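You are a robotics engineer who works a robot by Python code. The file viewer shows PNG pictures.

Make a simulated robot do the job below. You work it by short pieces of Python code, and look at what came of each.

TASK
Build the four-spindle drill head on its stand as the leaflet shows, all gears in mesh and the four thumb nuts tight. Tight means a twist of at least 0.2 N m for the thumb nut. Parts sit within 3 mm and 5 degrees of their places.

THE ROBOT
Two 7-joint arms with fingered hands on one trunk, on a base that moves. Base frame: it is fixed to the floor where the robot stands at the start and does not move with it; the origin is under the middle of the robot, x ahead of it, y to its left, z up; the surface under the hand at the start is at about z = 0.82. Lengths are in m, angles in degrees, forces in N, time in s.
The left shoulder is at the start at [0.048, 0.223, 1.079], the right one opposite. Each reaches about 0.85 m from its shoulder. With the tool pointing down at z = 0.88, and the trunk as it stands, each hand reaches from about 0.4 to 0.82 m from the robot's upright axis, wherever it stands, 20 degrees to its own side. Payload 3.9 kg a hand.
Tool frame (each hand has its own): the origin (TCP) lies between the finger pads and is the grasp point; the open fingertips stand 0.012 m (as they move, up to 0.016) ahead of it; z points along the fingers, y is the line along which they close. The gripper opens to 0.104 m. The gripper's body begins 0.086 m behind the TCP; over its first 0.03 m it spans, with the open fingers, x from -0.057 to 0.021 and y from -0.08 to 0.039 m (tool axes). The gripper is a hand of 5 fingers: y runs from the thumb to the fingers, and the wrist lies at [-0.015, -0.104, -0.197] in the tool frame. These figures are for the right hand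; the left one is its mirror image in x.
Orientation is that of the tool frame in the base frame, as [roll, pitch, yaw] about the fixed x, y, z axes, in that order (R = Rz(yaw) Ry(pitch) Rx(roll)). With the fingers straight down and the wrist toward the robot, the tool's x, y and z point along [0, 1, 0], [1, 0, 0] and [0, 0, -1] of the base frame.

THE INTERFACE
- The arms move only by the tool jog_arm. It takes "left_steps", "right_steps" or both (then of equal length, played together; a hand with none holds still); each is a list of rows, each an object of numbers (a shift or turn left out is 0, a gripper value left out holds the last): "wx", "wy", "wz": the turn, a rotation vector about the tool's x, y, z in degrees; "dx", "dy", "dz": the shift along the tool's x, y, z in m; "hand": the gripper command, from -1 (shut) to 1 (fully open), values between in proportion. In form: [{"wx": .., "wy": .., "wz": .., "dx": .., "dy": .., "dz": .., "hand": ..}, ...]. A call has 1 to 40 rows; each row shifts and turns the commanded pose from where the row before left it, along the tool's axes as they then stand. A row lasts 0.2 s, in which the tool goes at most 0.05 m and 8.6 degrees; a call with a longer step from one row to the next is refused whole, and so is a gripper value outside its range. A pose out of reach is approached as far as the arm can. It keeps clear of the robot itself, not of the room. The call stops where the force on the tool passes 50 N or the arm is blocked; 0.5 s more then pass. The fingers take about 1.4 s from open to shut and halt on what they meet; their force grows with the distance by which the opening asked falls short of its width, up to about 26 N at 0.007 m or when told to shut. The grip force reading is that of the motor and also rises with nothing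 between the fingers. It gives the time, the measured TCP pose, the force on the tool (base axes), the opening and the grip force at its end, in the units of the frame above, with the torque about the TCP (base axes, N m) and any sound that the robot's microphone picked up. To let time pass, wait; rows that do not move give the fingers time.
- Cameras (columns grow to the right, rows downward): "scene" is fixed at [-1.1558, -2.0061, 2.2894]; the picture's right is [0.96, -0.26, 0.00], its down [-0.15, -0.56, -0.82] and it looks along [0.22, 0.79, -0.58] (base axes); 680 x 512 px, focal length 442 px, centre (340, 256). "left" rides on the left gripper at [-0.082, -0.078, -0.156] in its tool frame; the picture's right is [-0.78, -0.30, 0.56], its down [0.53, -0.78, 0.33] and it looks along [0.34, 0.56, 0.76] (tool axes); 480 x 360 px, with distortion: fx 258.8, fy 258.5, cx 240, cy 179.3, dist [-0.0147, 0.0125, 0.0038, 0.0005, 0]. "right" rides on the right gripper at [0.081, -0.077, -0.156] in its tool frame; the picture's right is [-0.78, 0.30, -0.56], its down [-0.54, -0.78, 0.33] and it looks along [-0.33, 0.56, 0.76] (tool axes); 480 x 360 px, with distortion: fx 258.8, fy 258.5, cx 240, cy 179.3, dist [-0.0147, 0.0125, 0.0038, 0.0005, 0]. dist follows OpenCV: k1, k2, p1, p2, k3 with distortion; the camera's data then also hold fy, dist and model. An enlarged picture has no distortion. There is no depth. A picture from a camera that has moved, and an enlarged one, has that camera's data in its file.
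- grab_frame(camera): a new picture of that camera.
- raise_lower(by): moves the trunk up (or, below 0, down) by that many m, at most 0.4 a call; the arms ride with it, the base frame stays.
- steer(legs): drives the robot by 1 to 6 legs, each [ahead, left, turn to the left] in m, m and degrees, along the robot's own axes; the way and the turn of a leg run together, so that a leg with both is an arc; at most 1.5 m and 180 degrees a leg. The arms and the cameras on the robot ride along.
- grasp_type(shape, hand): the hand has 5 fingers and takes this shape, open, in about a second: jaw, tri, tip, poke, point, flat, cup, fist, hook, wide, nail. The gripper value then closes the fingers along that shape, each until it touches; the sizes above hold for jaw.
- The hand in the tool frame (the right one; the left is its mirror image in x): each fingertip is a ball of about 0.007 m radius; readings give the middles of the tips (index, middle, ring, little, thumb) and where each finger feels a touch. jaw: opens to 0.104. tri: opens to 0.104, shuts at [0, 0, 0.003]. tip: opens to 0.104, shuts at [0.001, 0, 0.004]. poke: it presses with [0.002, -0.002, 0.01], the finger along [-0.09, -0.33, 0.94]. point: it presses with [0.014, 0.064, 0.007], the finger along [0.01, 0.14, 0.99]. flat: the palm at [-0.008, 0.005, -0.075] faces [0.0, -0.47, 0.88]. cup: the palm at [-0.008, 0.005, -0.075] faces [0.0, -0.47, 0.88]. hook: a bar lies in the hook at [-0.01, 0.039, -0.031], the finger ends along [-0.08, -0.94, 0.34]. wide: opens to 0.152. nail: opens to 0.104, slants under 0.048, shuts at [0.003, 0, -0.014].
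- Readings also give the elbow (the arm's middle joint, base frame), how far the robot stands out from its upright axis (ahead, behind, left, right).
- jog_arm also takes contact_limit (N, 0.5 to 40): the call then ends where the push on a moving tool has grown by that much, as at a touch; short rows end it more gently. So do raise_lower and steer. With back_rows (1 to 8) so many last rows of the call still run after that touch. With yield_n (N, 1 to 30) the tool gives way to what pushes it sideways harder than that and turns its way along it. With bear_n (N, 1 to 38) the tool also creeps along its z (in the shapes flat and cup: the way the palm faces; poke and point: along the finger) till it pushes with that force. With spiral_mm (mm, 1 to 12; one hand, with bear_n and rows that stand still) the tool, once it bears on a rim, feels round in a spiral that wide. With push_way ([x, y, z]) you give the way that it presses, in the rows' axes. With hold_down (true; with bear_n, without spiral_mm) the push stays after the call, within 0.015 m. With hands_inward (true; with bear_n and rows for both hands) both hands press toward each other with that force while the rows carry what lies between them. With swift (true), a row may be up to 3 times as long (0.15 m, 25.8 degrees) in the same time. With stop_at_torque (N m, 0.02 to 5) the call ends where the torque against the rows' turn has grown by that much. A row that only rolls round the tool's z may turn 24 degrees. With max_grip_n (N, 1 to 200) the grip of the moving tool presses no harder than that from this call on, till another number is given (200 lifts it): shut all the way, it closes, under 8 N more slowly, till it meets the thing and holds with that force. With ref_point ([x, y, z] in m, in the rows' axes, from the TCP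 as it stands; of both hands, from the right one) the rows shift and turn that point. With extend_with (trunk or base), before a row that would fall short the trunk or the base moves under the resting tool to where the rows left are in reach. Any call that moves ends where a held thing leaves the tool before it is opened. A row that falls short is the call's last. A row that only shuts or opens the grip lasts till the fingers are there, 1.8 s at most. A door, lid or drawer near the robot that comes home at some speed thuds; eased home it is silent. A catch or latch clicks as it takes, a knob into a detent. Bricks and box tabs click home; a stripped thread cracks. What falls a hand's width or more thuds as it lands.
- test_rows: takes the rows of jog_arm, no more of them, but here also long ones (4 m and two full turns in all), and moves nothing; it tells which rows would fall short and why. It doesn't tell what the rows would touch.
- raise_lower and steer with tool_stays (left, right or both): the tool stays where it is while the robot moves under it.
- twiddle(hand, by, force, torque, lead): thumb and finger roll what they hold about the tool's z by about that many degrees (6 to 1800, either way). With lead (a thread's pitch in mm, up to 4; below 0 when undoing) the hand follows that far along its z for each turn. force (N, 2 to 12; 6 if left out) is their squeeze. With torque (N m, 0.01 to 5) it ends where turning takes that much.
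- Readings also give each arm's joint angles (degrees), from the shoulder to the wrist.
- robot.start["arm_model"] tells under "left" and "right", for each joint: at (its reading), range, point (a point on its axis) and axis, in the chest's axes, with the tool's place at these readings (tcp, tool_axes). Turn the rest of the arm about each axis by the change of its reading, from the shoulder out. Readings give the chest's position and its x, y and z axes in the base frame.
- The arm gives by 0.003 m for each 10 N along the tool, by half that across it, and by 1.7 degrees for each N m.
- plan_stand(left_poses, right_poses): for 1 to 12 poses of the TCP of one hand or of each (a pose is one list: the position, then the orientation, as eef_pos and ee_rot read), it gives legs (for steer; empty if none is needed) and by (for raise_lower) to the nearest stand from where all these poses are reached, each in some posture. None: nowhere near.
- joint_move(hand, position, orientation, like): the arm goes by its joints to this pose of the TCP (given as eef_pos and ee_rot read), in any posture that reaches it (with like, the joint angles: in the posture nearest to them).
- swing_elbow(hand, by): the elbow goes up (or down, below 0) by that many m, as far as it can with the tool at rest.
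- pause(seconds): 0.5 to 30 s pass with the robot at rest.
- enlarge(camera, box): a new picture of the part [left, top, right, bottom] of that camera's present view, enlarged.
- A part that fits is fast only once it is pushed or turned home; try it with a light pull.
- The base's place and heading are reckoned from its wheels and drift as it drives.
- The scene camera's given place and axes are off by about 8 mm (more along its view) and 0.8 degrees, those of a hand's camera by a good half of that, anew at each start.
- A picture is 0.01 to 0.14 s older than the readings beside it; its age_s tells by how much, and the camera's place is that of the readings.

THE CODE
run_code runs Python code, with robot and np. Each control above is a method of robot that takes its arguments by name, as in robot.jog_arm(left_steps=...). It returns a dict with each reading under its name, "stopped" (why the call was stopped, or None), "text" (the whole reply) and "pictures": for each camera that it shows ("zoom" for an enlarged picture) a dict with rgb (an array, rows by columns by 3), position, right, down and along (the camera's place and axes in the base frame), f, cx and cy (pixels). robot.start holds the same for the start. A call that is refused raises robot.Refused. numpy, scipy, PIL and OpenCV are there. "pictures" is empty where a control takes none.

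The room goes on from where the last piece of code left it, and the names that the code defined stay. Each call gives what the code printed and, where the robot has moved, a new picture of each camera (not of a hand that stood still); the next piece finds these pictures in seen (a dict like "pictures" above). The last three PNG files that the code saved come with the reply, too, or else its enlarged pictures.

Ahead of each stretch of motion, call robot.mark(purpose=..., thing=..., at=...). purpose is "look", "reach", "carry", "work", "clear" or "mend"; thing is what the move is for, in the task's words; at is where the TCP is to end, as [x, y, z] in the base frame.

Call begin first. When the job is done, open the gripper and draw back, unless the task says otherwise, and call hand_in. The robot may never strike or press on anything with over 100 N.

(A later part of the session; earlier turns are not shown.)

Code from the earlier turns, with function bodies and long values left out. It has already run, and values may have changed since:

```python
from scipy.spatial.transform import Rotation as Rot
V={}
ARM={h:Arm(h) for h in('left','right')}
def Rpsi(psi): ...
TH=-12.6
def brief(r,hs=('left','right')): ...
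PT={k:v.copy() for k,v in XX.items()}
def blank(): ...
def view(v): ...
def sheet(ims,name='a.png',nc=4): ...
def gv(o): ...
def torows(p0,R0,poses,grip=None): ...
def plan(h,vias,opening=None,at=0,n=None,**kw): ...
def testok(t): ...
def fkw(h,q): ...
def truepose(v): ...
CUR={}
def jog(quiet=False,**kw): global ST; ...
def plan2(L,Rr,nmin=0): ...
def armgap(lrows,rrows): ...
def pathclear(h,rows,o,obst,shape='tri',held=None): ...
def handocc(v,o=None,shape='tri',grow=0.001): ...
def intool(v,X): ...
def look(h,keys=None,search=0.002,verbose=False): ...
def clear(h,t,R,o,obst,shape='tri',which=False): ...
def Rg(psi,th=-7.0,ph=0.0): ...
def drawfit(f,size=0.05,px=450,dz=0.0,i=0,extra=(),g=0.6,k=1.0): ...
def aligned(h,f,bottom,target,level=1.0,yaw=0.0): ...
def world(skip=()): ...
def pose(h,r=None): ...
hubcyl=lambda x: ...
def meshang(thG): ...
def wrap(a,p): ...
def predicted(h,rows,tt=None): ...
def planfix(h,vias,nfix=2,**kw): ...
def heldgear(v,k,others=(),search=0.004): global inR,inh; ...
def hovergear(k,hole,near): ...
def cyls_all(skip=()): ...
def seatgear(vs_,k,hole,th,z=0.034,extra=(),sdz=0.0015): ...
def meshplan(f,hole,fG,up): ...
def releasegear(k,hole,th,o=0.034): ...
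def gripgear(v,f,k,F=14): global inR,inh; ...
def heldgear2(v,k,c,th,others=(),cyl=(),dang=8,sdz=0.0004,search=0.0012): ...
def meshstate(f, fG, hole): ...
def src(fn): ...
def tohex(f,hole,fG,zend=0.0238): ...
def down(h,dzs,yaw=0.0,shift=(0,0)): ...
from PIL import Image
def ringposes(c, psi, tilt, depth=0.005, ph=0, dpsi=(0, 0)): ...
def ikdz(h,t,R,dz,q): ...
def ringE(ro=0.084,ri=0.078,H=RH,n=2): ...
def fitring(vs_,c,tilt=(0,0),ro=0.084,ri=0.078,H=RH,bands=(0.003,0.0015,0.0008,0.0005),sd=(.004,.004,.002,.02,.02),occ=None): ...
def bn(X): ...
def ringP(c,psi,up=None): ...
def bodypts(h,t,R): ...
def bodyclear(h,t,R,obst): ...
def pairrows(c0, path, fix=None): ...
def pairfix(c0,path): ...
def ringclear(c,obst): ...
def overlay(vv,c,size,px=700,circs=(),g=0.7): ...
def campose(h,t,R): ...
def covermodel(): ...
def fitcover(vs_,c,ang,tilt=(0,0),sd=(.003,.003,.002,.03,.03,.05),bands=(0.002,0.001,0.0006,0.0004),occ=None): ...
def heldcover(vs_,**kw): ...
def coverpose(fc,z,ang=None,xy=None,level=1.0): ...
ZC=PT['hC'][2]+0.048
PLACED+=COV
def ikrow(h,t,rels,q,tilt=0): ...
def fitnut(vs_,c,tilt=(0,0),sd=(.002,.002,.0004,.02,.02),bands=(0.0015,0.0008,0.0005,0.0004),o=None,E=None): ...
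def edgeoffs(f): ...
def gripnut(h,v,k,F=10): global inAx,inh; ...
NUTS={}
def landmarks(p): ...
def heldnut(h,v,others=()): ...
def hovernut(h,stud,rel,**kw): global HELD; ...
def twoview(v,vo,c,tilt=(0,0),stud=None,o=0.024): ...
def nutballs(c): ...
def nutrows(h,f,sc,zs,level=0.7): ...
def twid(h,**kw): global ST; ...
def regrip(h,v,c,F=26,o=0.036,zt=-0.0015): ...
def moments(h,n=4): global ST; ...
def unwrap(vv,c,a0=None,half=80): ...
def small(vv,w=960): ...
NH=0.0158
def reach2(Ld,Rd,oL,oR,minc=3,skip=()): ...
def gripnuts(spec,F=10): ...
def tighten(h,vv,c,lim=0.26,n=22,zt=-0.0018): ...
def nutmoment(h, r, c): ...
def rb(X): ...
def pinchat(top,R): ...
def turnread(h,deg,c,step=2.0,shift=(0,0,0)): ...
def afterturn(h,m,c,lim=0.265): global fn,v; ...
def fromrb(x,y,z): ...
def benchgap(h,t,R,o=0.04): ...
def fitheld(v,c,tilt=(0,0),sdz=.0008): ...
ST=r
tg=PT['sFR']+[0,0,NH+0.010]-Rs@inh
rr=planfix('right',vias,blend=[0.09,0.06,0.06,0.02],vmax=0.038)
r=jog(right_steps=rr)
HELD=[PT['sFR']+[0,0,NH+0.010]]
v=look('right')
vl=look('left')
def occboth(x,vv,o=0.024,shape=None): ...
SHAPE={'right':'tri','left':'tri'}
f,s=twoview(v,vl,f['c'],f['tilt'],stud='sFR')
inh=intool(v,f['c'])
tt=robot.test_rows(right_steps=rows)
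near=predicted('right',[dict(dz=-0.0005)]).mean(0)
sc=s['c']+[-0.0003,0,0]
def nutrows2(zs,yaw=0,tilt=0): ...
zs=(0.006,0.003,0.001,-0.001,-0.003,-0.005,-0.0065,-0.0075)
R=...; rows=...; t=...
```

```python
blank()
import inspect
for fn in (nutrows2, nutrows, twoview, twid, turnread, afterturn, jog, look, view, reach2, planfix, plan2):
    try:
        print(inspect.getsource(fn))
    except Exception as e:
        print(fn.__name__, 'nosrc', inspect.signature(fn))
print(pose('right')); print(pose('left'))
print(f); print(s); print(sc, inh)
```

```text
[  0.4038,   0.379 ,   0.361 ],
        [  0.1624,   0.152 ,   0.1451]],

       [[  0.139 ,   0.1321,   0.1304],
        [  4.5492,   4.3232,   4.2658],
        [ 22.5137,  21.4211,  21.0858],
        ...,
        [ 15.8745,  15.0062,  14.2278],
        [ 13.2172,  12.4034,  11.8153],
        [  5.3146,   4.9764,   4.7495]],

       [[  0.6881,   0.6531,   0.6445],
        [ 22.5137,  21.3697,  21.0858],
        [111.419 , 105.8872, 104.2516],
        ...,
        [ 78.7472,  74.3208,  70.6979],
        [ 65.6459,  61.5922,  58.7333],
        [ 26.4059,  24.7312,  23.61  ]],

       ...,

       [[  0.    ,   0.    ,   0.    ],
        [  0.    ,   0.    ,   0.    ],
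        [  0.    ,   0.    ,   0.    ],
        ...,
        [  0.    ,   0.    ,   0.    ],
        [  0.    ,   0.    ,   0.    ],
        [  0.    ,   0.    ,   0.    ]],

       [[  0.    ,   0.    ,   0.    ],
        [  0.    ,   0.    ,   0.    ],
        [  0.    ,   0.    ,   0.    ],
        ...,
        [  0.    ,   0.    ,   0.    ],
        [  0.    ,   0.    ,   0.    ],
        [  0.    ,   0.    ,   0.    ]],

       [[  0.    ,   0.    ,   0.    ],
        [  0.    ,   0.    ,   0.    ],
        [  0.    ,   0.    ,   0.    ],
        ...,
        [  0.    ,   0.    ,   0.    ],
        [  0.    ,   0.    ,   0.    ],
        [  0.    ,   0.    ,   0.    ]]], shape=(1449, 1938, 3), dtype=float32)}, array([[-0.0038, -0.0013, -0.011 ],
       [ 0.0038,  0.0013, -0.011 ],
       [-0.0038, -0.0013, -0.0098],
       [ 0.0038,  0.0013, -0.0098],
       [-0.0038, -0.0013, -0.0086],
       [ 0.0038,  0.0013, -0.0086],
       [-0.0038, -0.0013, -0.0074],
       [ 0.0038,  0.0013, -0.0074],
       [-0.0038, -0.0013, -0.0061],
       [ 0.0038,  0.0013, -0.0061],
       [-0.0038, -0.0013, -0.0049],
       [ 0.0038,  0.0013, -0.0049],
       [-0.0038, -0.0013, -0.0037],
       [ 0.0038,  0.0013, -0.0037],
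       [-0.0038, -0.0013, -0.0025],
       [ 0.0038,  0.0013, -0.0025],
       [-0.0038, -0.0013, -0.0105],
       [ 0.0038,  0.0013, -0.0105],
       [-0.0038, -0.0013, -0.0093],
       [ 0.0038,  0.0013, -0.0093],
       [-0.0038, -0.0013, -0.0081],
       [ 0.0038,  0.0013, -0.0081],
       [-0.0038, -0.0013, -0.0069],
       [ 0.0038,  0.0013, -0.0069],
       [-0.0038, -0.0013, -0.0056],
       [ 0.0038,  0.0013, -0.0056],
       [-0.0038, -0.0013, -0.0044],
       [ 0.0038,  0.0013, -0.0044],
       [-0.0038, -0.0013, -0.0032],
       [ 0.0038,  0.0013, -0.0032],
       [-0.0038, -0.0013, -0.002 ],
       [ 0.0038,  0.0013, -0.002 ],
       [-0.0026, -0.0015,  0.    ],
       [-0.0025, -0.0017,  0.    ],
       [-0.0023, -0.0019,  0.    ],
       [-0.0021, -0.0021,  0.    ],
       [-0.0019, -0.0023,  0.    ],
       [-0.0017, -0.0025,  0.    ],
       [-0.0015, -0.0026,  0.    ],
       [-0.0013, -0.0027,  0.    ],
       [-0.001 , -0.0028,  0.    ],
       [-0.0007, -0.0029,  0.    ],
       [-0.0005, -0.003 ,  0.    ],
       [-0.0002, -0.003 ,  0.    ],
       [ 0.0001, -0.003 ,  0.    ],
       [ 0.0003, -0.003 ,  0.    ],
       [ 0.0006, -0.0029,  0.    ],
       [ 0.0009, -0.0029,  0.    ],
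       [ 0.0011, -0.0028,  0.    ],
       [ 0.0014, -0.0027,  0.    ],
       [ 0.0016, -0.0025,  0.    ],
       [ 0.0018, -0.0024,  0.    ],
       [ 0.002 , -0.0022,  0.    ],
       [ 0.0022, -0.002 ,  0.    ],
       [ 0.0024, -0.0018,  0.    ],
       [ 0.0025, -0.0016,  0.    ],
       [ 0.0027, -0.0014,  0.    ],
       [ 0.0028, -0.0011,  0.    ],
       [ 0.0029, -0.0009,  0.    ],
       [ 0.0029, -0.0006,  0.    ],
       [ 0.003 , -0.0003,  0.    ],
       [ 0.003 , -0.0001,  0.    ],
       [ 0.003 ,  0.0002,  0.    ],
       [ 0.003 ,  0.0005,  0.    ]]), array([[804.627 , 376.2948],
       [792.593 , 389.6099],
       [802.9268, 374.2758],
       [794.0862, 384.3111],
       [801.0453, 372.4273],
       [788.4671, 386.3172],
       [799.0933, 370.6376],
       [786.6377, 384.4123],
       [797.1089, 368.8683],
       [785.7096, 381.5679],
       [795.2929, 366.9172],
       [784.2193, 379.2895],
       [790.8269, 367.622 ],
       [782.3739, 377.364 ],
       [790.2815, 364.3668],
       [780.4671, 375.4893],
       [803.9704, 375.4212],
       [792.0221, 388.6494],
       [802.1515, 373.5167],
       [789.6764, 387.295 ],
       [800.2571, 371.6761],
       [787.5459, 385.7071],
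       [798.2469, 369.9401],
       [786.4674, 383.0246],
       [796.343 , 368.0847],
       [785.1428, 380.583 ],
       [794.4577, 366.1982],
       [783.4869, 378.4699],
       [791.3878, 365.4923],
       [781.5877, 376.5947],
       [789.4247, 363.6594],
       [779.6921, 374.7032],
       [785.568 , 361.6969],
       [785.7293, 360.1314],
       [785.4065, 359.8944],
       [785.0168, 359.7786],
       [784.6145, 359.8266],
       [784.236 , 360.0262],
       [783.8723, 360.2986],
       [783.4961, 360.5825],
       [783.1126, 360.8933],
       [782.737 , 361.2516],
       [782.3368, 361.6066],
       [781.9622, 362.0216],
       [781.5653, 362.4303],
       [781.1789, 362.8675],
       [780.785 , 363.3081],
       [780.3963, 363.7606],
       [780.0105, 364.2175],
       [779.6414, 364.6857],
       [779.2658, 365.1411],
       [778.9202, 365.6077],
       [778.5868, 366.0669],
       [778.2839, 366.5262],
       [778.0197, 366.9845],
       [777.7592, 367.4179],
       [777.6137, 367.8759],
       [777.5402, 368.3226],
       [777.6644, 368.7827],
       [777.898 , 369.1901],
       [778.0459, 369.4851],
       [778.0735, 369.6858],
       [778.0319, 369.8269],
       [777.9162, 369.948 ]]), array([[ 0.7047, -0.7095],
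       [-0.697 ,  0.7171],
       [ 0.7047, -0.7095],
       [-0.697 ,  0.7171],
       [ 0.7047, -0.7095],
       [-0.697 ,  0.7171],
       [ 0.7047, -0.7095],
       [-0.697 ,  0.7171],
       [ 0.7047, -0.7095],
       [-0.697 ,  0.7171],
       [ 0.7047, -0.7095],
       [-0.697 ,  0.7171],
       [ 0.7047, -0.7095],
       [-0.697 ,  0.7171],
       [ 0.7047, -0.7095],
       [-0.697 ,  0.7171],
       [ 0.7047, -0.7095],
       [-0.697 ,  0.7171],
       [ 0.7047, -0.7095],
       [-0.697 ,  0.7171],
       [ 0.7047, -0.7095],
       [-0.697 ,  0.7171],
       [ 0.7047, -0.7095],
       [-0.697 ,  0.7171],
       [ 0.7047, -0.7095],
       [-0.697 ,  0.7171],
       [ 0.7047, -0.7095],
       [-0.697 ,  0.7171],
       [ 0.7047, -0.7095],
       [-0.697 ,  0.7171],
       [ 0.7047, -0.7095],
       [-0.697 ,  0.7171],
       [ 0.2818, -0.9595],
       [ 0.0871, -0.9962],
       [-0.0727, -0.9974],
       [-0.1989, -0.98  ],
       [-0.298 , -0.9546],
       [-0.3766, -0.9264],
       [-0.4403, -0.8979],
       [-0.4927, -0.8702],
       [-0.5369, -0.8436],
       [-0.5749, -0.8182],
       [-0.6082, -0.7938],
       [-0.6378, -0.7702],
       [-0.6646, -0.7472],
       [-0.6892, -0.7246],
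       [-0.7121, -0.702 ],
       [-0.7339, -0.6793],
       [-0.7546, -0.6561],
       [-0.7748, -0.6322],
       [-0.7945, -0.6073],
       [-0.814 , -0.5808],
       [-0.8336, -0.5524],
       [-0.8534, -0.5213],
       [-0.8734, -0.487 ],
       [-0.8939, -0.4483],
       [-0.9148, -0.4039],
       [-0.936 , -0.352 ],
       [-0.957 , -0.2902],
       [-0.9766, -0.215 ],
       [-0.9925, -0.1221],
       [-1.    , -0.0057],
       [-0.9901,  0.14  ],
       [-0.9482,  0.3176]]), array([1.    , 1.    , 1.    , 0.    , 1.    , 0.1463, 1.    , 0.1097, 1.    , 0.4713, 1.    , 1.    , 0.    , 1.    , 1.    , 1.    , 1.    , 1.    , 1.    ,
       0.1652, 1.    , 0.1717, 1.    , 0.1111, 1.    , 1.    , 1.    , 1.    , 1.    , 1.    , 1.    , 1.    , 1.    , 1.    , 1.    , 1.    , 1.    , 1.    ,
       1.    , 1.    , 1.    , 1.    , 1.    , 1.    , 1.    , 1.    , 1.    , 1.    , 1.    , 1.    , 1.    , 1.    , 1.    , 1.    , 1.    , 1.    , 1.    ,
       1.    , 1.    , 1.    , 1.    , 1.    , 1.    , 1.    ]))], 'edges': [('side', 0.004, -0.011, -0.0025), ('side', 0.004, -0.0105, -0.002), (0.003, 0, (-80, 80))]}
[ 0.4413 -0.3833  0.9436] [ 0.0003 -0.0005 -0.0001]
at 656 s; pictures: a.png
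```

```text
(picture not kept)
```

```python
blank()
import inspect
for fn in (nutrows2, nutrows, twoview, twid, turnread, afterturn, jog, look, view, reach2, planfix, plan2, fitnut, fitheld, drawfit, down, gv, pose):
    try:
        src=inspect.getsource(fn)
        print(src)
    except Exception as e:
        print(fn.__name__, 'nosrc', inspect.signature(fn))
print(pose('right')); print(pose('left'))
print({k:(v if k in('c','ax','tilt','top','bot') else type(v)) for k,v in f.items()})
print(sc, inh)
```

```text
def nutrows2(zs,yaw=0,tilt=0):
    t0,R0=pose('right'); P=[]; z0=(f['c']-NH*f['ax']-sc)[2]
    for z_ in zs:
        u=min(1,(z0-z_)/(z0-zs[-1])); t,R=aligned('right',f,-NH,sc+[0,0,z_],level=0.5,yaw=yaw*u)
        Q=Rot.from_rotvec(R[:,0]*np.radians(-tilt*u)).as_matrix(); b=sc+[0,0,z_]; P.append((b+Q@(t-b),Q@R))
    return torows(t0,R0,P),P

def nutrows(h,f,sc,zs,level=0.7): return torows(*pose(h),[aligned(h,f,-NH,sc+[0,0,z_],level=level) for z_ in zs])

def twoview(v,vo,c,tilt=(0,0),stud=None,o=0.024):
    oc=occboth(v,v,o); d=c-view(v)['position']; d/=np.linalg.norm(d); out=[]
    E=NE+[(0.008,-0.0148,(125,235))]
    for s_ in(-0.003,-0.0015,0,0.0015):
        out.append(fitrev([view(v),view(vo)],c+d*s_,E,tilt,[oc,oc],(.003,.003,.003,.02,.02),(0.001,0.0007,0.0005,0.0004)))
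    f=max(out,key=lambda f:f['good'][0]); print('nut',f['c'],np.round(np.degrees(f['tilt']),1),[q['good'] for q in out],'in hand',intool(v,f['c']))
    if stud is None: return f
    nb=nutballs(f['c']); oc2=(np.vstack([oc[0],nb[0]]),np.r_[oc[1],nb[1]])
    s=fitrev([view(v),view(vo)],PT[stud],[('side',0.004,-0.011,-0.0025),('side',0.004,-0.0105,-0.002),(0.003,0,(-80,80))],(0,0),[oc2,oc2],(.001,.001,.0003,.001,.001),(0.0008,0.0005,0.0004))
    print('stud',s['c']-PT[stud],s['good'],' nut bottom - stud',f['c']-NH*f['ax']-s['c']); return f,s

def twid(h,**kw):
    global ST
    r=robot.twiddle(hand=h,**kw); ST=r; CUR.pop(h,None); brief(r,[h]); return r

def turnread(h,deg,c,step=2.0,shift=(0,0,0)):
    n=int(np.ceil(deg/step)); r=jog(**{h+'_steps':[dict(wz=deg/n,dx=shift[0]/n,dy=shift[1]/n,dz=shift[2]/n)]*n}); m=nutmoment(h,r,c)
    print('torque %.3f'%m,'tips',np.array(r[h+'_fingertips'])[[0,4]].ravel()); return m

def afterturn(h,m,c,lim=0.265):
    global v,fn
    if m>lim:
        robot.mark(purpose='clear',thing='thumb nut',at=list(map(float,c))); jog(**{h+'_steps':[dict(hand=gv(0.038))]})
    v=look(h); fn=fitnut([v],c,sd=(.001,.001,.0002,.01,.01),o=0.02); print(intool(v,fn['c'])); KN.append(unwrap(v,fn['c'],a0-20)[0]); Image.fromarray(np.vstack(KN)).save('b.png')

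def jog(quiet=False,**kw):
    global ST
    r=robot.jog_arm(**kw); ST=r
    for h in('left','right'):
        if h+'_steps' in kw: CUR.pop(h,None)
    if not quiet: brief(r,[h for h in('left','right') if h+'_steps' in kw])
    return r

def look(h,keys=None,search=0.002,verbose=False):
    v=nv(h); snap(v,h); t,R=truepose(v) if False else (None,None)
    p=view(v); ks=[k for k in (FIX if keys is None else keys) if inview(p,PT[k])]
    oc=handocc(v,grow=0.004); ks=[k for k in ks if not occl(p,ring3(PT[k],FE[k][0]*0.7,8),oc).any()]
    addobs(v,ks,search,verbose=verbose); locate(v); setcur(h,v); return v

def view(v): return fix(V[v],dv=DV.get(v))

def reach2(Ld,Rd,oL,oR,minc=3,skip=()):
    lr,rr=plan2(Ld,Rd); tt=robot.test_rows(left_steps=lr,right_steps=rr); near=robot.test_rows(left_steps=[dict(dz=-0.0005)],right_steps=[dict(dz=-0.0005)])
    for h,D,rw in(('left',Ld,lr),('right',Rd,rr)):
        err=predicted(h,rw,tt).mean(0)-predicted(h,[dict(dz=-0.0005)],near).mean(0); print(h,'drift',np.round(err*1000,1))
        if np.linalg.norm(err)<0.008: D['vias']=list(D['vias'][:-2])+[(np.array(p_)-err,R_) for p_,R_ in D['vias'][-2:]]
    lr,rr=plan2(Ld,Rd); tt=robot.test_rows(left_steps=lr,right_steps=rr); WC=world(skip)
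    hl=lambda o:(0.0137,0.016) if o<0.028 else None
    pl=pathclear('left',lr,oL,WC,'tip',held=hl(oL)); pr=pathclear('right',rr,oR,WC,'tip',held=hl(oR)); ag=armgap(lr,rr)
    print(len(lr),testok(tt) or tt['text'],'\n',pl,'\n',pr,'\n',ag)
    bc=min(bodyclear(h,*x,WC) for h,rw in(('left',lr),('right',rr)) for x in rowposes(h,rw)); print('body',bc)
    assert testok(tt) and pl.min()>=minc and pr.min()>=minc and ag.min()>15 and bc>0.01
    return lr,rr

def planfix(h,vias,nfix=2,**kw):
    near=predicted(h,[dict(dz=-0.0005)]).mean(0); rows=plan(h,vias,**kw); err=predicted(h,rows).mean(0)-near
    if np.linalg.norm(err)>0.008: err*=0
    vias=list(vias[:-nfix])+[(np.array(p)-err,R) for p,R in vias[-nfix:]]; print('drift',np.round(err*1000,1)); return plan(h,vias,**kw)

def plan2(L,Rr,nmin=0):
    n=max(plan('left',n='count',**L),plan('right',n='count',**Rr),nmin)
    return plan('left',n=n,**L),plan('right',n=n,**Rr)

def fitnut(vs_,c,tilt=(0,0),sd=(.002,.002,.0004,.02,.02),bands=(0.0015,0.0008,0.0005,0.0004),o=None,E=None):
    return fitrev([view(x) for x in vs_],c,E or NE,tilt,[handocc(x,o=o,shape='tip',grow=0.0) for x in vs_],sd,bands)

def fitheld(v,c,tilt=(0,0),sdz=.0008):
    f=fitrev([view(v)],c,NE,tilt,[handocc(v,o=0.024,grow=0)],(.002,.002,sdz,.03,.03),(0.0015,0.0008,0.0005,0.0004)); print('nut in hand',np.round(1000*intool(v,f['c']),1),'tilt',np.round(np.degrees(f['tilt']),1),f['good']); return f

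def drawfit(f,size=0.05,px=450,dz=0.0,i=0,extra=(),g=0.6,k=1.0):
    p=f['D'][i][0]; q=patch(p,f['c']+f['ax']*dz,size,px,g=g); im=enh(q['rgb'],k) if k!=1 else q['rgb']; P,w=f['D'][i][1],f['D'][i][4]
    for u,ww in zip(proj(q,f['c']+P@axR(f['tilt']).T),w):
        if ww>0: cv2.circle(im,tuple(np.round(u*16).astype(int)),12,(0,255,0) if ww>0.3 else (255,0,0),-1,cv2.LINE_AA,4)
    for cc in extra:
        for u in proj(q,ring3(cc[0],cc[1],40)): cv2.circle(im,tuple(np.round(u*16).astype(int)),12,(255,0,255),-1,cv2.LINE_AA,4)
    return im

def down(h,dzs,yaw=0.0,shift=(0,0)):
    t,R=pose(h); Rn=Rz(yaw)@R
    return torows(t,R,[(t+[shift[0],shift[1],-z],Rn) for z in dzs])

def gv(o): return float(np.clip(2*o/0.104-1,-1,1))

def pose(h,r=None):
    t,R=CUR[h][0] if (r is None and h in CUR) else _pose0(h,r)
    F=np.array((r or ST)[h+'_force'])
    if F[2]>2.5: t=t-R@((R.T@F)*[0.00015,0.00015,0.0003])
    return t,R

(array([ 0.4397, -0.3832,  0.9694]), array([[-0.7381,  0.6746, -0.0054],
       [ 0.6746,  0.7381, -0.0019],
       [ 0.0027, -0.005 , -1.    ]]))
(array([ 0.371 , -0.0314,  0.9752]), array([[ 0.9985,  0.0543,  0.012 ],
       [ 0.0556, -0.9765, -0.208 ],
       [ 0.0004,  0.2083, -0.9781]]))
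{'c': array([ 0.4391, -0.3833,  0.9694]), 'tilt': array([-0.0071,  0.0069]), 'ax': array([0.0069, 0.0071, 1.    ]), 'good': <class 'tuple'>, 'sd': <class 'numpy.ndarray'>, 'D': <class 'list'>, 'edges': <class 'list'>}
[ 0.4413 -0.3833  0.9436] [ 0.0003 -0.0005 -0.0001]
at 656 s; pictures: a.png
```

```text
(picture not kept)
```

```python
blank()
ZS=(0.006,0.003,0.001,-0.001,-0.003,-0.005,-0.0065,-0.0075)
rows,P=nutrows2(ZS,-10,0)
tt=robot.test_rows(right_steps=rows); print(testok(tt) or tt['text'])
for r_ in rows: print({k:round(v_,4) for k,v_ in r_.items()})
robot.mark(purpose='carry',thing='thumb nut',at=list(map(float,P[-1][0])))
r=jog(right_steps=rows[:2],contact_limit=3)
v=look('right'); vl=look('left')
cg=sc+[0,0,0.003+NH]
f,s=twoview(v,vl,cg,tuple(f['tilt']),stud='sFR')
sheet([drawfit(f,i=0),drawfit(f,i=1),drawfit(s,i=0),drawfit(s,i=1)],'a.png') if False else Image.fromarray(np.hstack([drawfit(f,i=0),drawfit(f,i=1)])).save('a.png')
```

```text
True
{'dx': -0.0016, 'dy': 0.0016, 'dz': 0.004, 'wx': -0.2899, 'wy': -0.0029, 'wz': 2.31}
{'dx': -0.0, 'dy': -0.0, 'dz': 0.003, 'wx': -0.0044, 'wy': 0.0001, 'wz': 1.7087}
{'dx': -0.0, 'dy': -0.0, 'dz': 0.002, 'wx': -0.0029, 'wy': 0.0001, 'wz': 1.1391}
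{'dx': -0.0, 'dy': -0.0, 'dz': 0.002, 'wx': -0.0029, 'wy': 0.0001, 'wz': 1.1391}
{'dx': -0.0, 'dy': -0.0, 'dz': 0.002, 'wx': -0.0029, 'wy': 0.0001, 'wz': 1.1391}
{'dx': -0.0, 'dy': -0.0, 'dz': 0.002, 'wx': -0.0029, 'wy': 0.0001, 'wz': 1.1391}
{'dx': -0.0, 'dy': -0.0, 'dz': 0.0015, 'wx': -0.0022, 'wy': 0.0001, 'wz': 0.8544}
{'dx': -0.0, 'dy': -0.0, 'dz': 0.001, 'wx': -0.0015, 'wy': 0.0, 'wz': 0.5696}
t=657.4 stopped=None
 r pos=[0.4409, -0.3836, 0.9638] rot=[179.9, -0.4, 133.4] F=[0.0, 0.1, -0.3] M=[-0.03, 0.01, 0.01] open=0.0193 grip=10.7 q=[-66, 147, 58, 96, 114, -33, -9]
  right_touch: [[0.0075, 0.0111, 0.0033], [-0.0058, 0.011, 0.0036], None, None, [0.0001, -0.0146, 0.0038]]
  right joints allow a turn about the tool's z of: [0.0, 0.0]
R205 0 points rms 0.00 edges 149/176 dv [-1.3  0.4 -1.2  1.   1.3  0.9]
L206 0 points rms 0.00 edges 224/246 dv [ 0.  -0.   0.1 -0.2 -0.5 -0.2]
nut [ 0.441  -0.3835  0.9623] [0.2 0.3] [(171, 296), (209, 318), (209, 320), (198, 305)] in hand [ 0.0004 -0.0006 -0.0003]
stud [-0.      0.0006 -0.0001] (49, 62)  nut bottom - stud [-0.0006 -0.0008  0.0032]
at 657 s; pictures: scene, right, a.png
```

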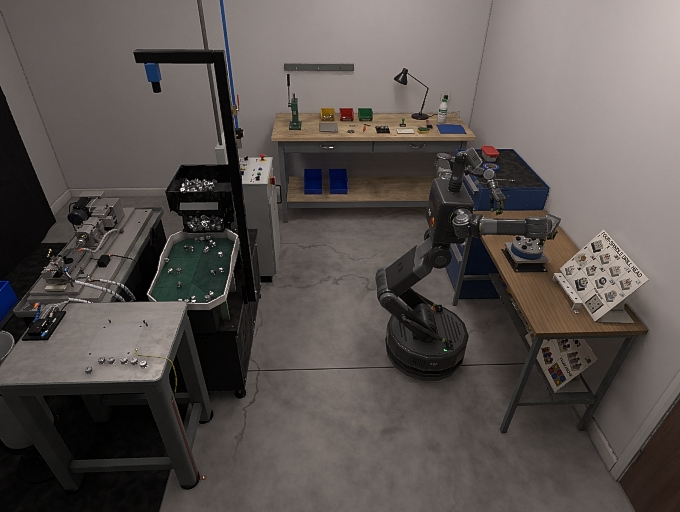

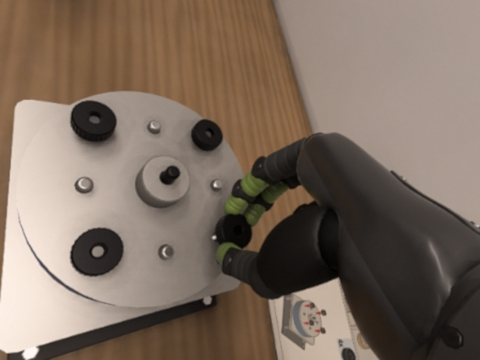

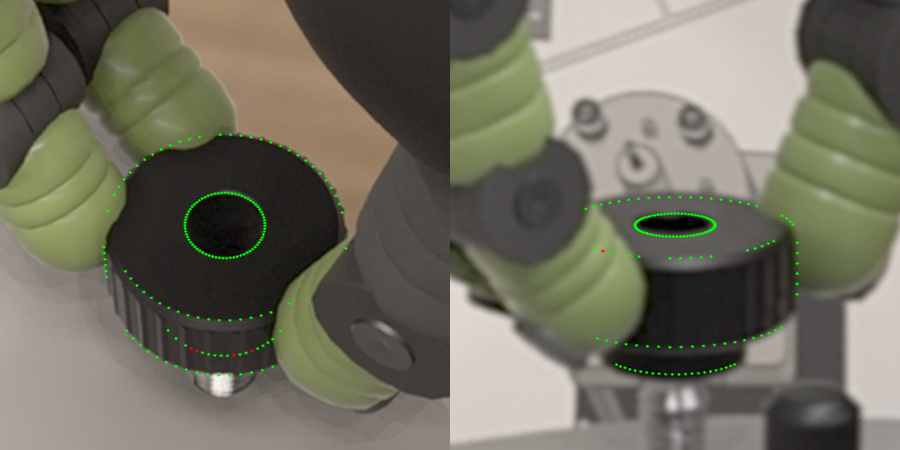

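```python
blank()
sc=s['c']+np.array([-0.0001,-0.0001,0])
rows,P=nutrows2((0.0015,0.0,-0.002,-0.004,-0.0055,-0.0067,-0.0077),-7,0)
tt=robot.test_rows(right_steps=rows); print(testok(tt) or tt['text'])
assert testok(tt)
r=jog(right_steps=rows,contact_limit=3)
v=look('right'); vl=look('left')
t,R=pose('right'); cg=t+R@np.array([0.0004,-0.0006,-0.0003])
f=twoview(v,vl,cg,tuple(f['tilt'])); print('bottom - stud',f['c']-NH*f['ax']-sc)
Image.fromarray(np.hstack([drawfit(f,i=0),drawfit(f,i=1)])).save('a.png')
```

```text
True
t=659.5 stopped=stopped in row 7 (right hand): the force on the tool changed by as much as was asked; the commanded pose now lies on the row's line, as far along as the tool got
 r pos=[0.4414, -0.3832, 0.9527] rot=[-179.9, -0.1, 126.9] F=[0.6, -0.8, -0.2] M=[-0.03, 0.03, -0.05] open=0.0187 grip=11.4 q=[-66, 147, 57, 98, 102, -31, 8]
  right_touch: [[0.0071, 0.0103, 0.0042], [-0.007, 0.0109, 0.0027], None, None, [-0.0006, -0.0144, 0.0025]]
  right joints allow a turn about the tool's z of: [0.0, 0.0]
  stopped in row 7 (right hand): the force on the tool changed by as much as was asked; the commanded pose now lies on the row's line, as far along as the tool got
R207 0 points rms 0.00 edges 121/151 dv [-0.8  0.6  0.1  2.1  0.1 -0.3]
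L208 0 points rms 0.00 edges 220/259 dv [ 0.1  0.   0.1 -0.1 -0.4 -0.1]
nut [ 0.4405 -0.3834  0.9526] [0.7 0.5] [(157, 296), (207, 313), (211, 311), (179, 291)] in hand [ 0.     -0.0007 -0.0003]
bottom - stud [-0.0011 -0.0005 -0.0065]
at 660 s; pictures: scene, right, a.png
```

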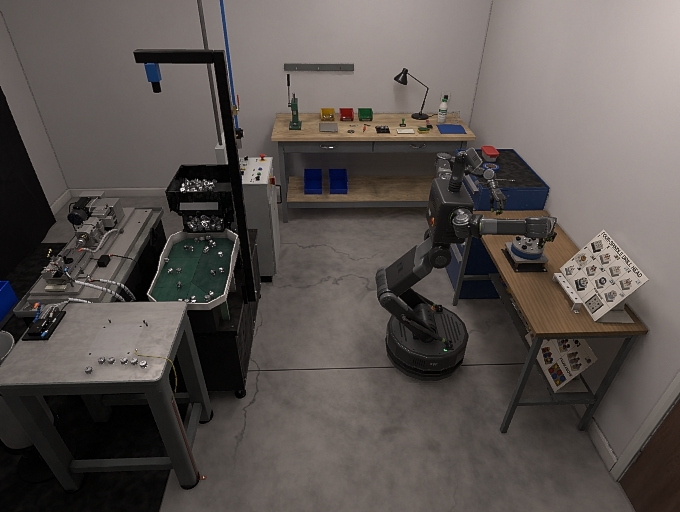

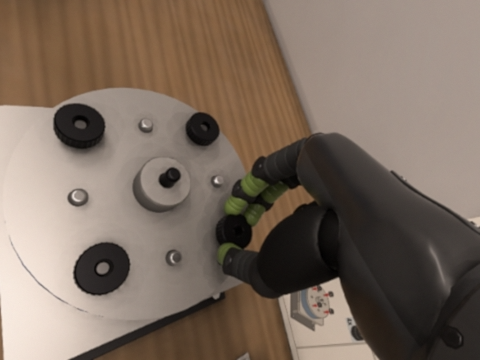

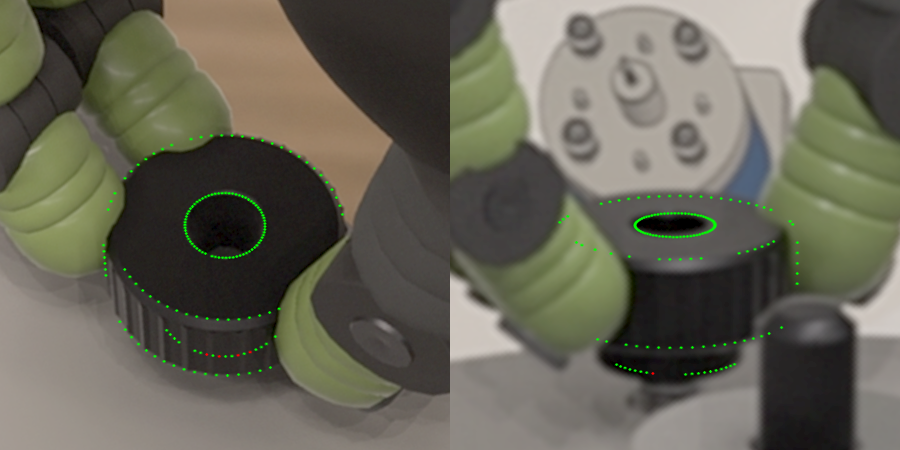

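```python
blank()
print(NUTS,PLACED,HELD,SHAPE)
```

```text
{'sNR': array([ 0.3556, -0.3639,  0.9473]), 'sFL': array([ 0.4608, -0.2974,  0.9473]), 'sNL': array([ 0.3746, -0.2783,  0.9474])} [('G', array([ 0.4083, -0.3307,  0.9175]), 0.013), ('g3', array([ 0.4193, -0.2819,  0.9175]), 0.013), ('g1', array([ 0.4571, -0.3417,  0.9175]), 0.013), ('g2', array([ 0.3595, -0.3197,  0.9175]), 0.013), ('g0', array([ 0.3973, -0.3795,  0.9175]), 0.013), ('cover', array([ 0.4083, -0.3307,  0.9315]), 0.084), ('boss', array([ 0.4083, -0.3307,  0.9491]), 0.0178), ('nutNR', array([ 0.3556, -0.3639,  0.9473]), 0.0137), ('nutFL', array([ 0.4608, -0.2974,  0.9473]), 0.0137), ('nutNL', array([ 0.3746, -0.2783,  0.9474]), 0.0137)] [array([ 0.4416, -0.3833,  0.9693])] {'right': 'tri', 'left': 'tri'}
at 660 s; pictures: a.png
```

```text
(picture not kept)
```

```python
blank()
WC=world()
cN=np.array([0.4415,-0.3832,0.9526])
for rel in range(15,-121,-15):
    R=Rpsi(TH+rel)
    print(rel,[clear('left',cN+[0,0,-0.0015-dz],R,0.036,WC,'tip',which=True) for dz in (0,0.005)],round(bodyclear('left',cN+[0,0,-0.0065],R,WC),3))
print(ST['left_joint angles'],ST['right_joint angles'],ST['left_elbow'] if 'left_elbow' in ST else [k for k in ST])
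tR,RR=pose('right'); tL,RL=pose('left')
def mk(rel=-15):
    Rt=Rpsi(TH+rel); tg=cN-Rt@np.array([-0.0003,-0.0003,-0.0015])
    Ld=dict(vias=[(np.array([0.385,-0.16,1.0]),Rg(TH-50,-6)),(np.array([0.43,-0.32,1.0]),Rpsi(TH+rel-6)),(tg+[0,0,0.034],Rt),(tg+[0,0,0.02],Rt)],blend=0.02,opening=0.036,at=0.0)
    Rd=dict(vias=[(tR+[0,0,0.03],RR),(np.array([0.40,-0.50,0.995]),Rpsi(TH+55)),(np.array([0.335,-0.545,0.99]),Rpsi(TH+50))],blend=0.012)
    return Ld,Rd
Ld,Rd=mk(); lr,rr=plan2(Ld,Rd); tt=robot.test_rows(left_steps=lr,right_steps=rr); print(len(lr),testok(tt) or tt['text'])
print(armgap(lr,rr)); print(pathclear('left',lr,0.036,WC,'tip')); print(pathclear('right',rr,0.038,WC,'tri'))
```

```text
15 [(np.float64(0.0081), 'cover', array([-0.   , -0.026,  0.003])), (np.float64(0.0031), 'cover', array([-0.   , -0.026,  0.003]))] 0.06
0 [(np.float64(0.0081), 'cover', array([-0.   , -0.026,  0.003])), (np.float64(0.0031), 'cover', array([-0.   , -0.026,  0.003]))] 0.058
-15 [(np.float64(0.0081), 'cover', array([-0.   , -0.026,  0.003])), (np.float64(0.0031), 'cover', array([-0.   , -0.026,  0.003]))] 0.057
-30 [(np.float64(0.0081), 'cover', array([-0.   , -0.026,  0.003])), (np.float64(0.0031), 'cover', array([-0.   , -0.026,  0.003]))] 0.057
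-45 [(np.float64(0.0065), 'boss', array([-0.   , -0.03 , -0.005])), (np.float64(0.0031), 'cover', array([-0.   , -0.026,  0.003]))] 0.059
-60 [(np.float64(0.0081), 'cover', array([-0.   , -0.026,  0.003])), (np.float64(0.0031), 'cover', array([-0.   , -0.026,  0.003]))] 0.062
-75 [(np.float64(0.0081), 'cover', array([-0.   , -0.026,  0.003])), (np.float64(0.0031), 'cover', array([-0.   , -0.026,  0.003]))] 0.065
-90 [(np.float64(0.0081), 'cover', array([-0.   , -0.026,  0.003])), (np.float64(0.0031), 'cover', array([-0.   , -0.026,  0.003]))] 0.069
-105 [(np.float64(0.0081), 'cover', array([-0.   , -0.026,  0.003])), (np.float64(0.0031), 'cover', array([-0.   , -0.026,  0.003]))] 0.074
-120 [(np.float64(0.0081), 'cover', array([-0.   , -0.026,  0.003])), (np.float64(0.0031), 'cover', array([-0.   , -0.026,  0.003]))] 0.076
[93.7, 86.4, -94.7, 121.8, 123.6, -49.7, -50.1] [-65.6, 146.9, 56.9, 98.1, 101.6, -31.0, 7.6] [0.1695, 0.3307, 1.1665]
12 True
[286 266 242 223 205 187 171 143 111  98  90  90]
[180 166 136 104  78  61  50  41  24  19  23  22]
[ 10  17  26  31  35  49  60  75  88 101 113 120]
at 660 s; pictures: scene, a.png
```

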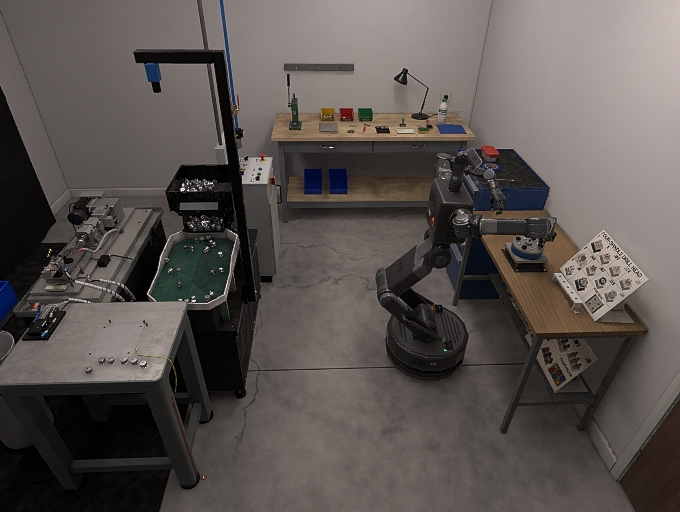

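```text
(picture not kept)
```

```python
blank()
robot.mark(purpose='clear',thing='thumb nut',at=[0.335,-0.545,0.99])
r=jog(right_steps=[dict(hand=gv(0.038))])
robot.mark(purpose='reach',thing='thumb nut',at=list(map(float,cN+[0,0,0.0185])))
r=robot.grasp_type(shape='tip',hand='left'); ST=r; CUR.pop('left',None); SHAPE['left']='tip'; brief(r,['left','right'])
HELD[:]=[cN.copy()]
tR,RR=pose('right'); tL,RL=pose('left')
Ld,Rd=mk()
lr,rr=reach2(Ld,Rd,0.036,0.038)
r=jog(left_steps=lr,right_steps=rr)
vl=look('left'); v=look('right')
f=twoview(vl,v,cN,(0,0),o=0.036); print(f['c']-PT['sFR'])
Image.fromarray(np.hstack([drawfit(f,i=0),drawfit(f,i=1)])).save('a.png')
```

```text
t=661.3 stopped=None
 r pos=[0.4414, -0.383, 0.9525] rot=[-179.9, -0.1, 127.0] F=[0.4, 0.6, -0.4] M=[-0.02, -0.03, -0.01] open=0.0374 grip=0.1 q=[-66, 147, 57, 98, 102, -31, 8]
  left_mean force: [-0.14, 0.29, -0.04]
  right_mean force: [0.08, -0.13, 0.08]
  right joints allow a turn about the tool's z of: [0.0, 0.0]
t=662.2 stopped=None
 l pos=[0.372, -0.0305, 0.9763] rot=[167.8, 0.0, 3.4] F=[0.1, 0.1, 0.1] M=[-0.03, 0.03, -0.02] open=0.0988 grip=0.0 q=[94, 86, -95, 122, 124, -50, -50]
 r pos=[0.4414, -0.383, 0.9525] rot=[-179.9, -0.1, 127.0] F=[0.4, 0.5, 0.6] M=[0.03, 0.0, 0.04] open=0.0374 grip=0.0 q=[-66, 147, 57, 98, 102, -31, 8]
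left drift [-1.1 -0.4 -0.4]
right drift [ 0.4 -0.7 -1.6]
12 True 
 [182 167 137 104  78  61  51  41  24  20  23  22] 
 [ 11  17  25  32  38  52  64  79  93 105 117 124] 
 [287 266 243 224 205 187 170 143 111  99  89  89]
body 0.08193799979289634
t=665.8 stopped=None
 l pos=[0.4407, -0.384, 0.9707] rot=[179.9, -0.4, 62.2] F=[-0.8, -0.7, -0.1] M=[-0.01, 0.03, 0.01] open=0.0337 grip=0.0 q=[99, 10, -97, 92, 60, -73, 76]
 r pos=[0.3365, -0.5445, 0.9911] rot=[179.7, 0.1, 127.7] F=[0.2, 0.6, 0.2] M=[-0.03, 0.03, 0.01] open=0.0374 grip=0.1 q=[-48, 117, 44, 109, 118, -40, -24]
  left joints allow a turn about the tool's z of: [130.0, -90.0]
  right joints allow a turn about the tool's z of: [150.0, -110.0]
L209 0 points rms 0.00 edges 71/95 dv [ 0.4 -0.2 -0.1 -0.1 -0.6  0.1]
R210 0 points rms 0.00 edges 192/205 dv [-0.1  0.6 -0.4 -0.  -0.5  0.8]
nut [ 0.4412 -0.3835  0.9523] [-0.3  0.2] [(291, 354), (292, 359), (293, 359), (293, 356)] in hand [-0.0005  0.0001  0.0179]
[-0.0003 -0.0002  0.0089]
at 666 s; pictures: scene, right, left, a.png
```

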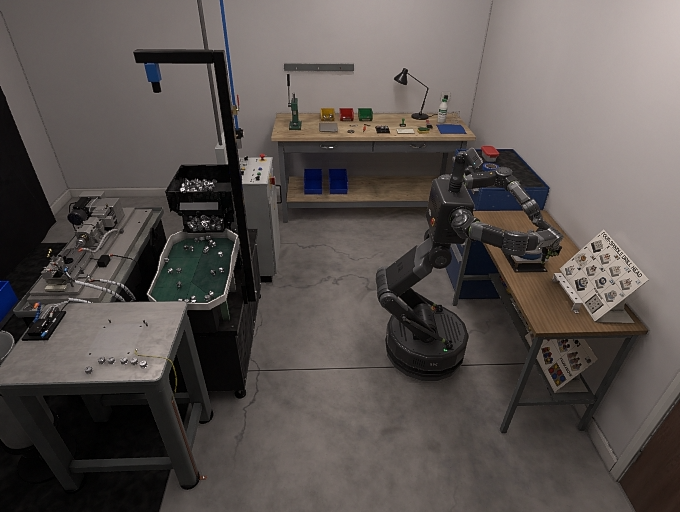

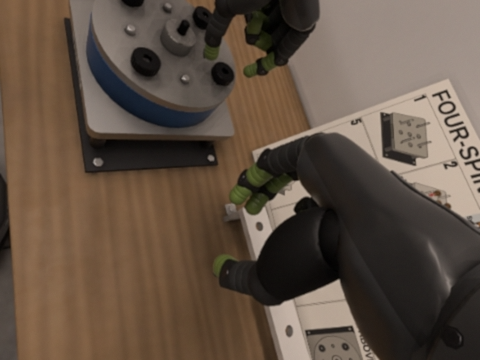

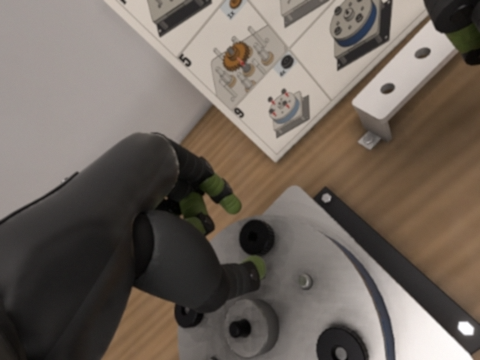

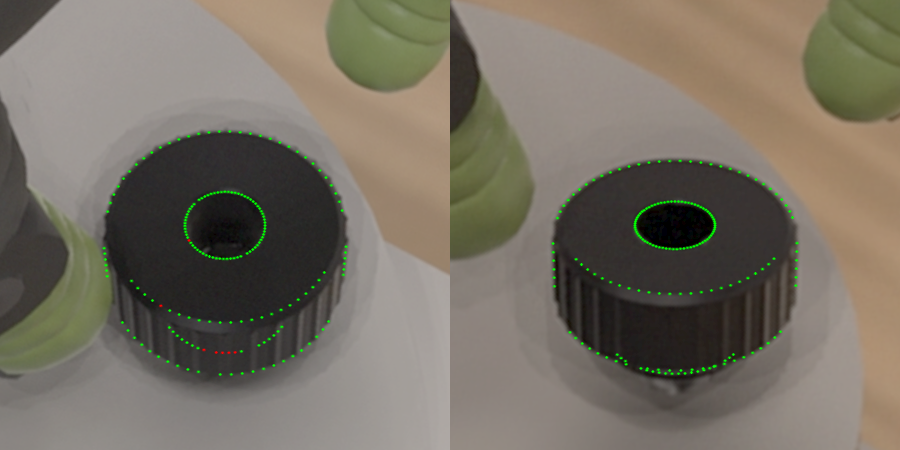

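```python
blank()
cN=f['c'].copy(); d=intool(vl,cN)-np.array([-0.0003,-0.0003,-0.0014]); print(d)
w=np.array([0.3,0.35,0.23,0.12])
r=jog(left_steps=[dict(dx=d[0]*u,dy=d[1]*u,dz=d[2]*u) for u in w],contact_limit=4)
vl=look('left'); v=look('right')
f=twoview(vl,v,cN,(0,0),o=0.034); print(f['c']-PT['sFR'])
Image.fromarray(np.hstack([drawfit(f,i=0),drawfit(f,i=1)])).save('a.png')
```

```text
[-0.0002  0.0004  0.0193]
t=667.0 stopped=None
 l pos=[0.4406, -0.3839, 0.9496] rot=[179.9, -0.4, 62.2] F=[-1.3, -0.8, 0.0] M=[-0.02, 0.0, 0.01] open=0.0337 grip=0.1 q=[97, 10, -98, 92, 57, -72, 78]
  left joints allow a turn about the tool's z of: [130.0, -90.0]
L211 0 points rms 0.00 edges 60/74 dv [ 0.2 -1.4 -0.  -0.5 -0.4 -0.1]
R212 0 points rms 0.00 edges 185/202 dv [-0.1  0.6 -0.4 -0.  -0.5  0.8]
nut [ 0.4413 -0.3835  0.9523] [-0.1  0.4] [(299, 362), (298, 363), (298, 362), (297, 362)] in hand [ 0.0003  0.0003 -0.0028]
[-0.0003 -0.0002  0.0088]
at 667 s; pictures: scene, left, a.png
```

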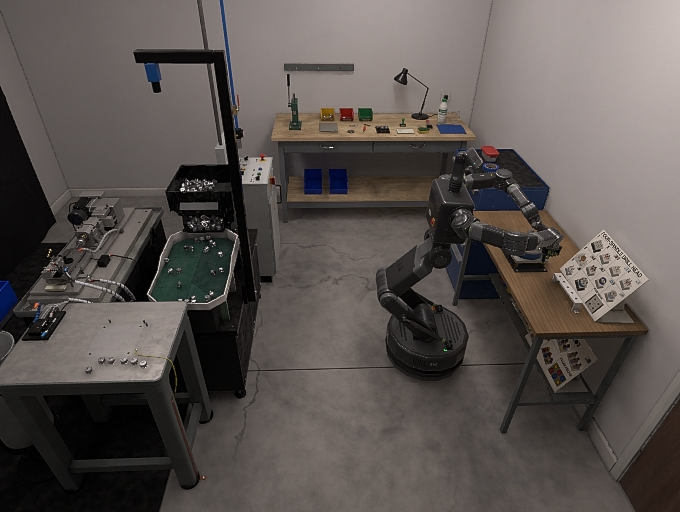

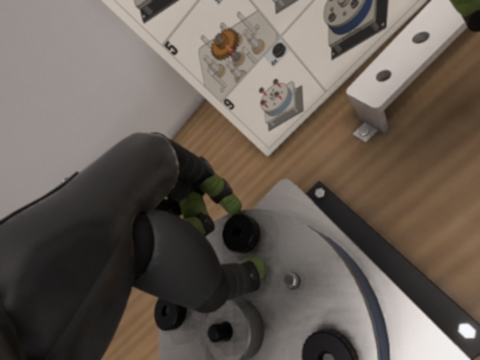

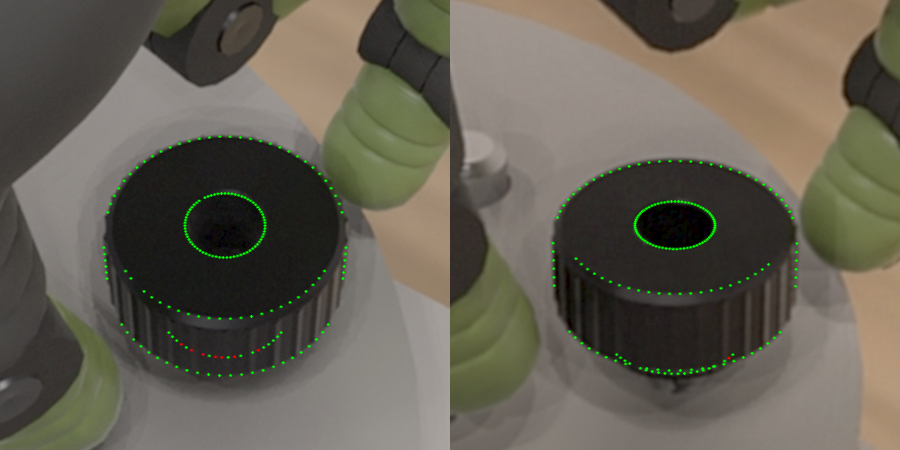

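```python
blank()
robot.mark(purpose='work',thing='thumb nut',at=[0.4413,-0.3835,0.9457])
r=jog(left_steps=[dict(dx=0.0005,dy=0.0005,dz=-0.0011)])
r=twid('left',by=1500,force=7,torque=0.1,lead=1.25)
print(r['text'][:700])
vl=look('left'); v=look('right')
f=twoview(vl,v,np.array([0.4413,-0.3835,0.9478]),(0,0),o=0.03); print(f['c']-PT['sFR'],f['c'][2]-ZC)
Image.fromarray(np.hstack([drawfit(f,i=0),drawfit(f,i=1)])).save('a.png')
```

```text
t=667.6 stopped=None
 l pos=[0.4421, -0.3857, 0.9517] rot=[179.9, -0.4, 62.2] F=[0.0, 0.0, 0.6] M=[0.05, 0.03, 0.02] open=0.0337 grip=0.1 q=[97, 10, -98, 92, 57, -72, 77]
  left joints allow a turn about the tool's z of: [130.0, -90.0]
t=729.2 stopped=None
 l pos=[0.4405, -0.3841, 0.9486] rot=[180.0, -0.1, 62.2] F=[-0.9, 0.3, -0.1] M=[0.0, 0.0, -0.04] open=0.0254 grip=0.1 q=[96, 10, -98, 92, 57, -72, 77]
  left_mean force: [-0.13, 0.14, 0.12]
  right_mean force: [0.0, -0.04, 0.05]
  fingers rolled: 1206.0
  strokes: 30
clock: 729.2
left_eef_pos: [0.4405, -0.3841, 0.9486]
left_ee_rot: [180.0, -0.1, 62.2]
left_force: [-0.9, 0.3, -0.1]
left_mean force: [-0.13, 0.14, 0.12]
left_moment: [0.0, 0.0, -0.04]
left_opening: 0.0254
left_gripper_force: 0.1
left_shape: tip
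left_fingertips: [[-0.0079, 0.0207, 0.004], [0.0076, -0.0029, -0.0501], [0.0243, -0.0059, -0.0585], [0.0364, -0.0072, -0.0653], [0.0078, -0.0208, 0.0036]]
left_joint angles: [96.3, 10.1, -98.0, 91.8, 57.1, -71.5, 77.3]
left_elbow: [0.3671, -0.0211, 1.1829]
right_eef_pos: [0.3362, -0.5447, 0.991]
right_ee_rot: [179.6, 0.1, 127.6]
right_force: [-0.2, -0.3, -0.2]
right_mean force: [0.0, -0.04, 0.05]
right_moment: [-0.01, 0.0, 0.01]
right_opening: 0.0374

L213 0 points rms 0.00 edges 51/74 dv [-0. -0. -0.  0.  0.  0.]
R214 0 points rms 0.00 edges 184/203 dv [-0.2  0.7 -0.3  0.  -0.5  0.9]
nut [ 0.4403 -0.3839  0.9479] [-0.3  0.9] [(269, 355), (273, 352), (274, 352), (274, 351)] in hand [-0.0007 -0.0008 -0.0012]
[-0.0013 -0.0006  0.0045] 0.01645971101639021
at 729 s; pictures: scene, left, a.png
```

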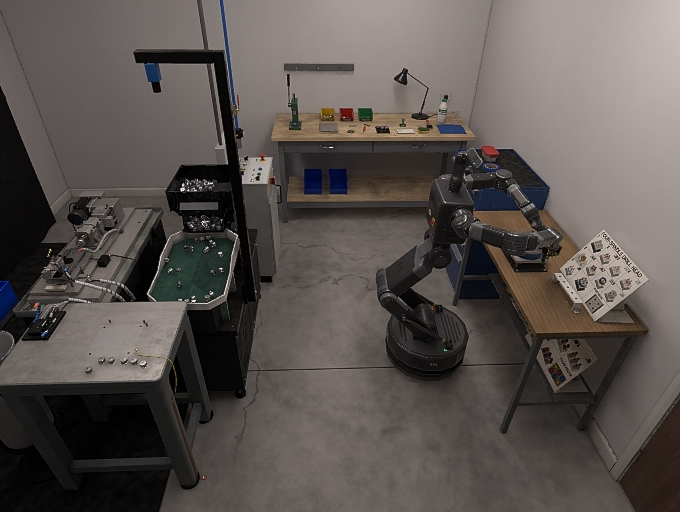

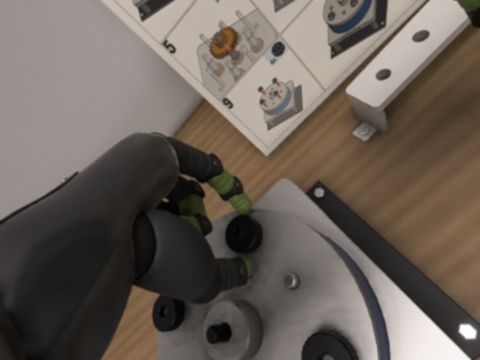

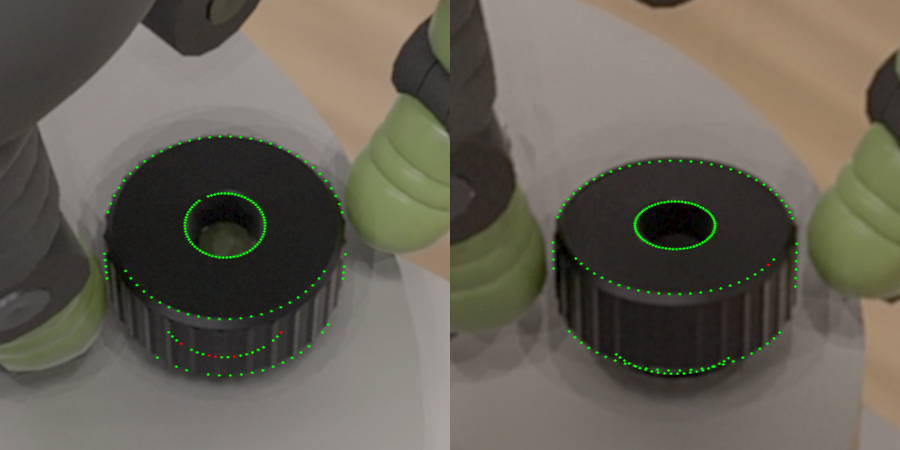

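```python
blank()
r=twid('left',by=400,force=7,torque=0.1,lead=1.25)
print([l for l in r['text'].split('\n') if not l.startswith(('left_','right_'))])
vl=look('left'); v=look('right')
f=twoview(vl,v,np.array([0.4410,-0.3836,0.9474]),(0,0),o=0.03); print(f['c']-PT['sFR'],f['c'][2]-ZC)
Image.fromarray(np.hstack([drawfit(f,i=0),drawfit(f,i=1)])).save('a.png')
```

```text
t=769.5 stopped=the twist at the wrist rose to the torque asked for
 l pos=[0.4407, -0.3837, 0.9463] rot=[-179.9, -0.2, 60.6] F=[0.3, 0.1, 0.1] M=[0.02, 0.0, 0.01] open=0.0421 grip=0.0 q=[96, 10, -97, 92, 57, -71, 76]
  fingers rolled: 389.0
  strokes: 14
['clock: 769.5', 'trunk travel left (down, up): [-0.282, 0.109]', 'robot x, y, heading: [-0.0385, -0.1773, -15.4]', 'stands out: [0.564, 0.377, 0.321, 0.588]', 'chest position: [-0.0514, -0.1772, 1.1686]', 'chest axes: [[0.9633, -0.2645, -0.046], [0.2649, 0.9643, 0.0018], [0.0439, -0.0139, 0.9989]]', 'fingers rolled: 389.0', 'strokes: 14', 'stopped: the twist at the wrist rose to the torque asked for']
L215 0 points rms 0.00 edges 43/77 dv [ 0.2 -1.2  0.3 -0.2 -0.7 -0.1]
R216 0 points rms 0.00 edges 191/202 dv [-0.1  0.7 -0.4 -0.  -0.5  0.8]
nut [ 0.4411 -0.3833  0.9472] [-0.   0.2] [(286, 359), (285, 359), (286, 359), (287, 359)] in hand [ 0.0006  0.0001 -0.0011]
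[-0.0004 -0.0001  0.0037] 0.015719349203579203
at 770 s; pictures: scene, left, a.png
```

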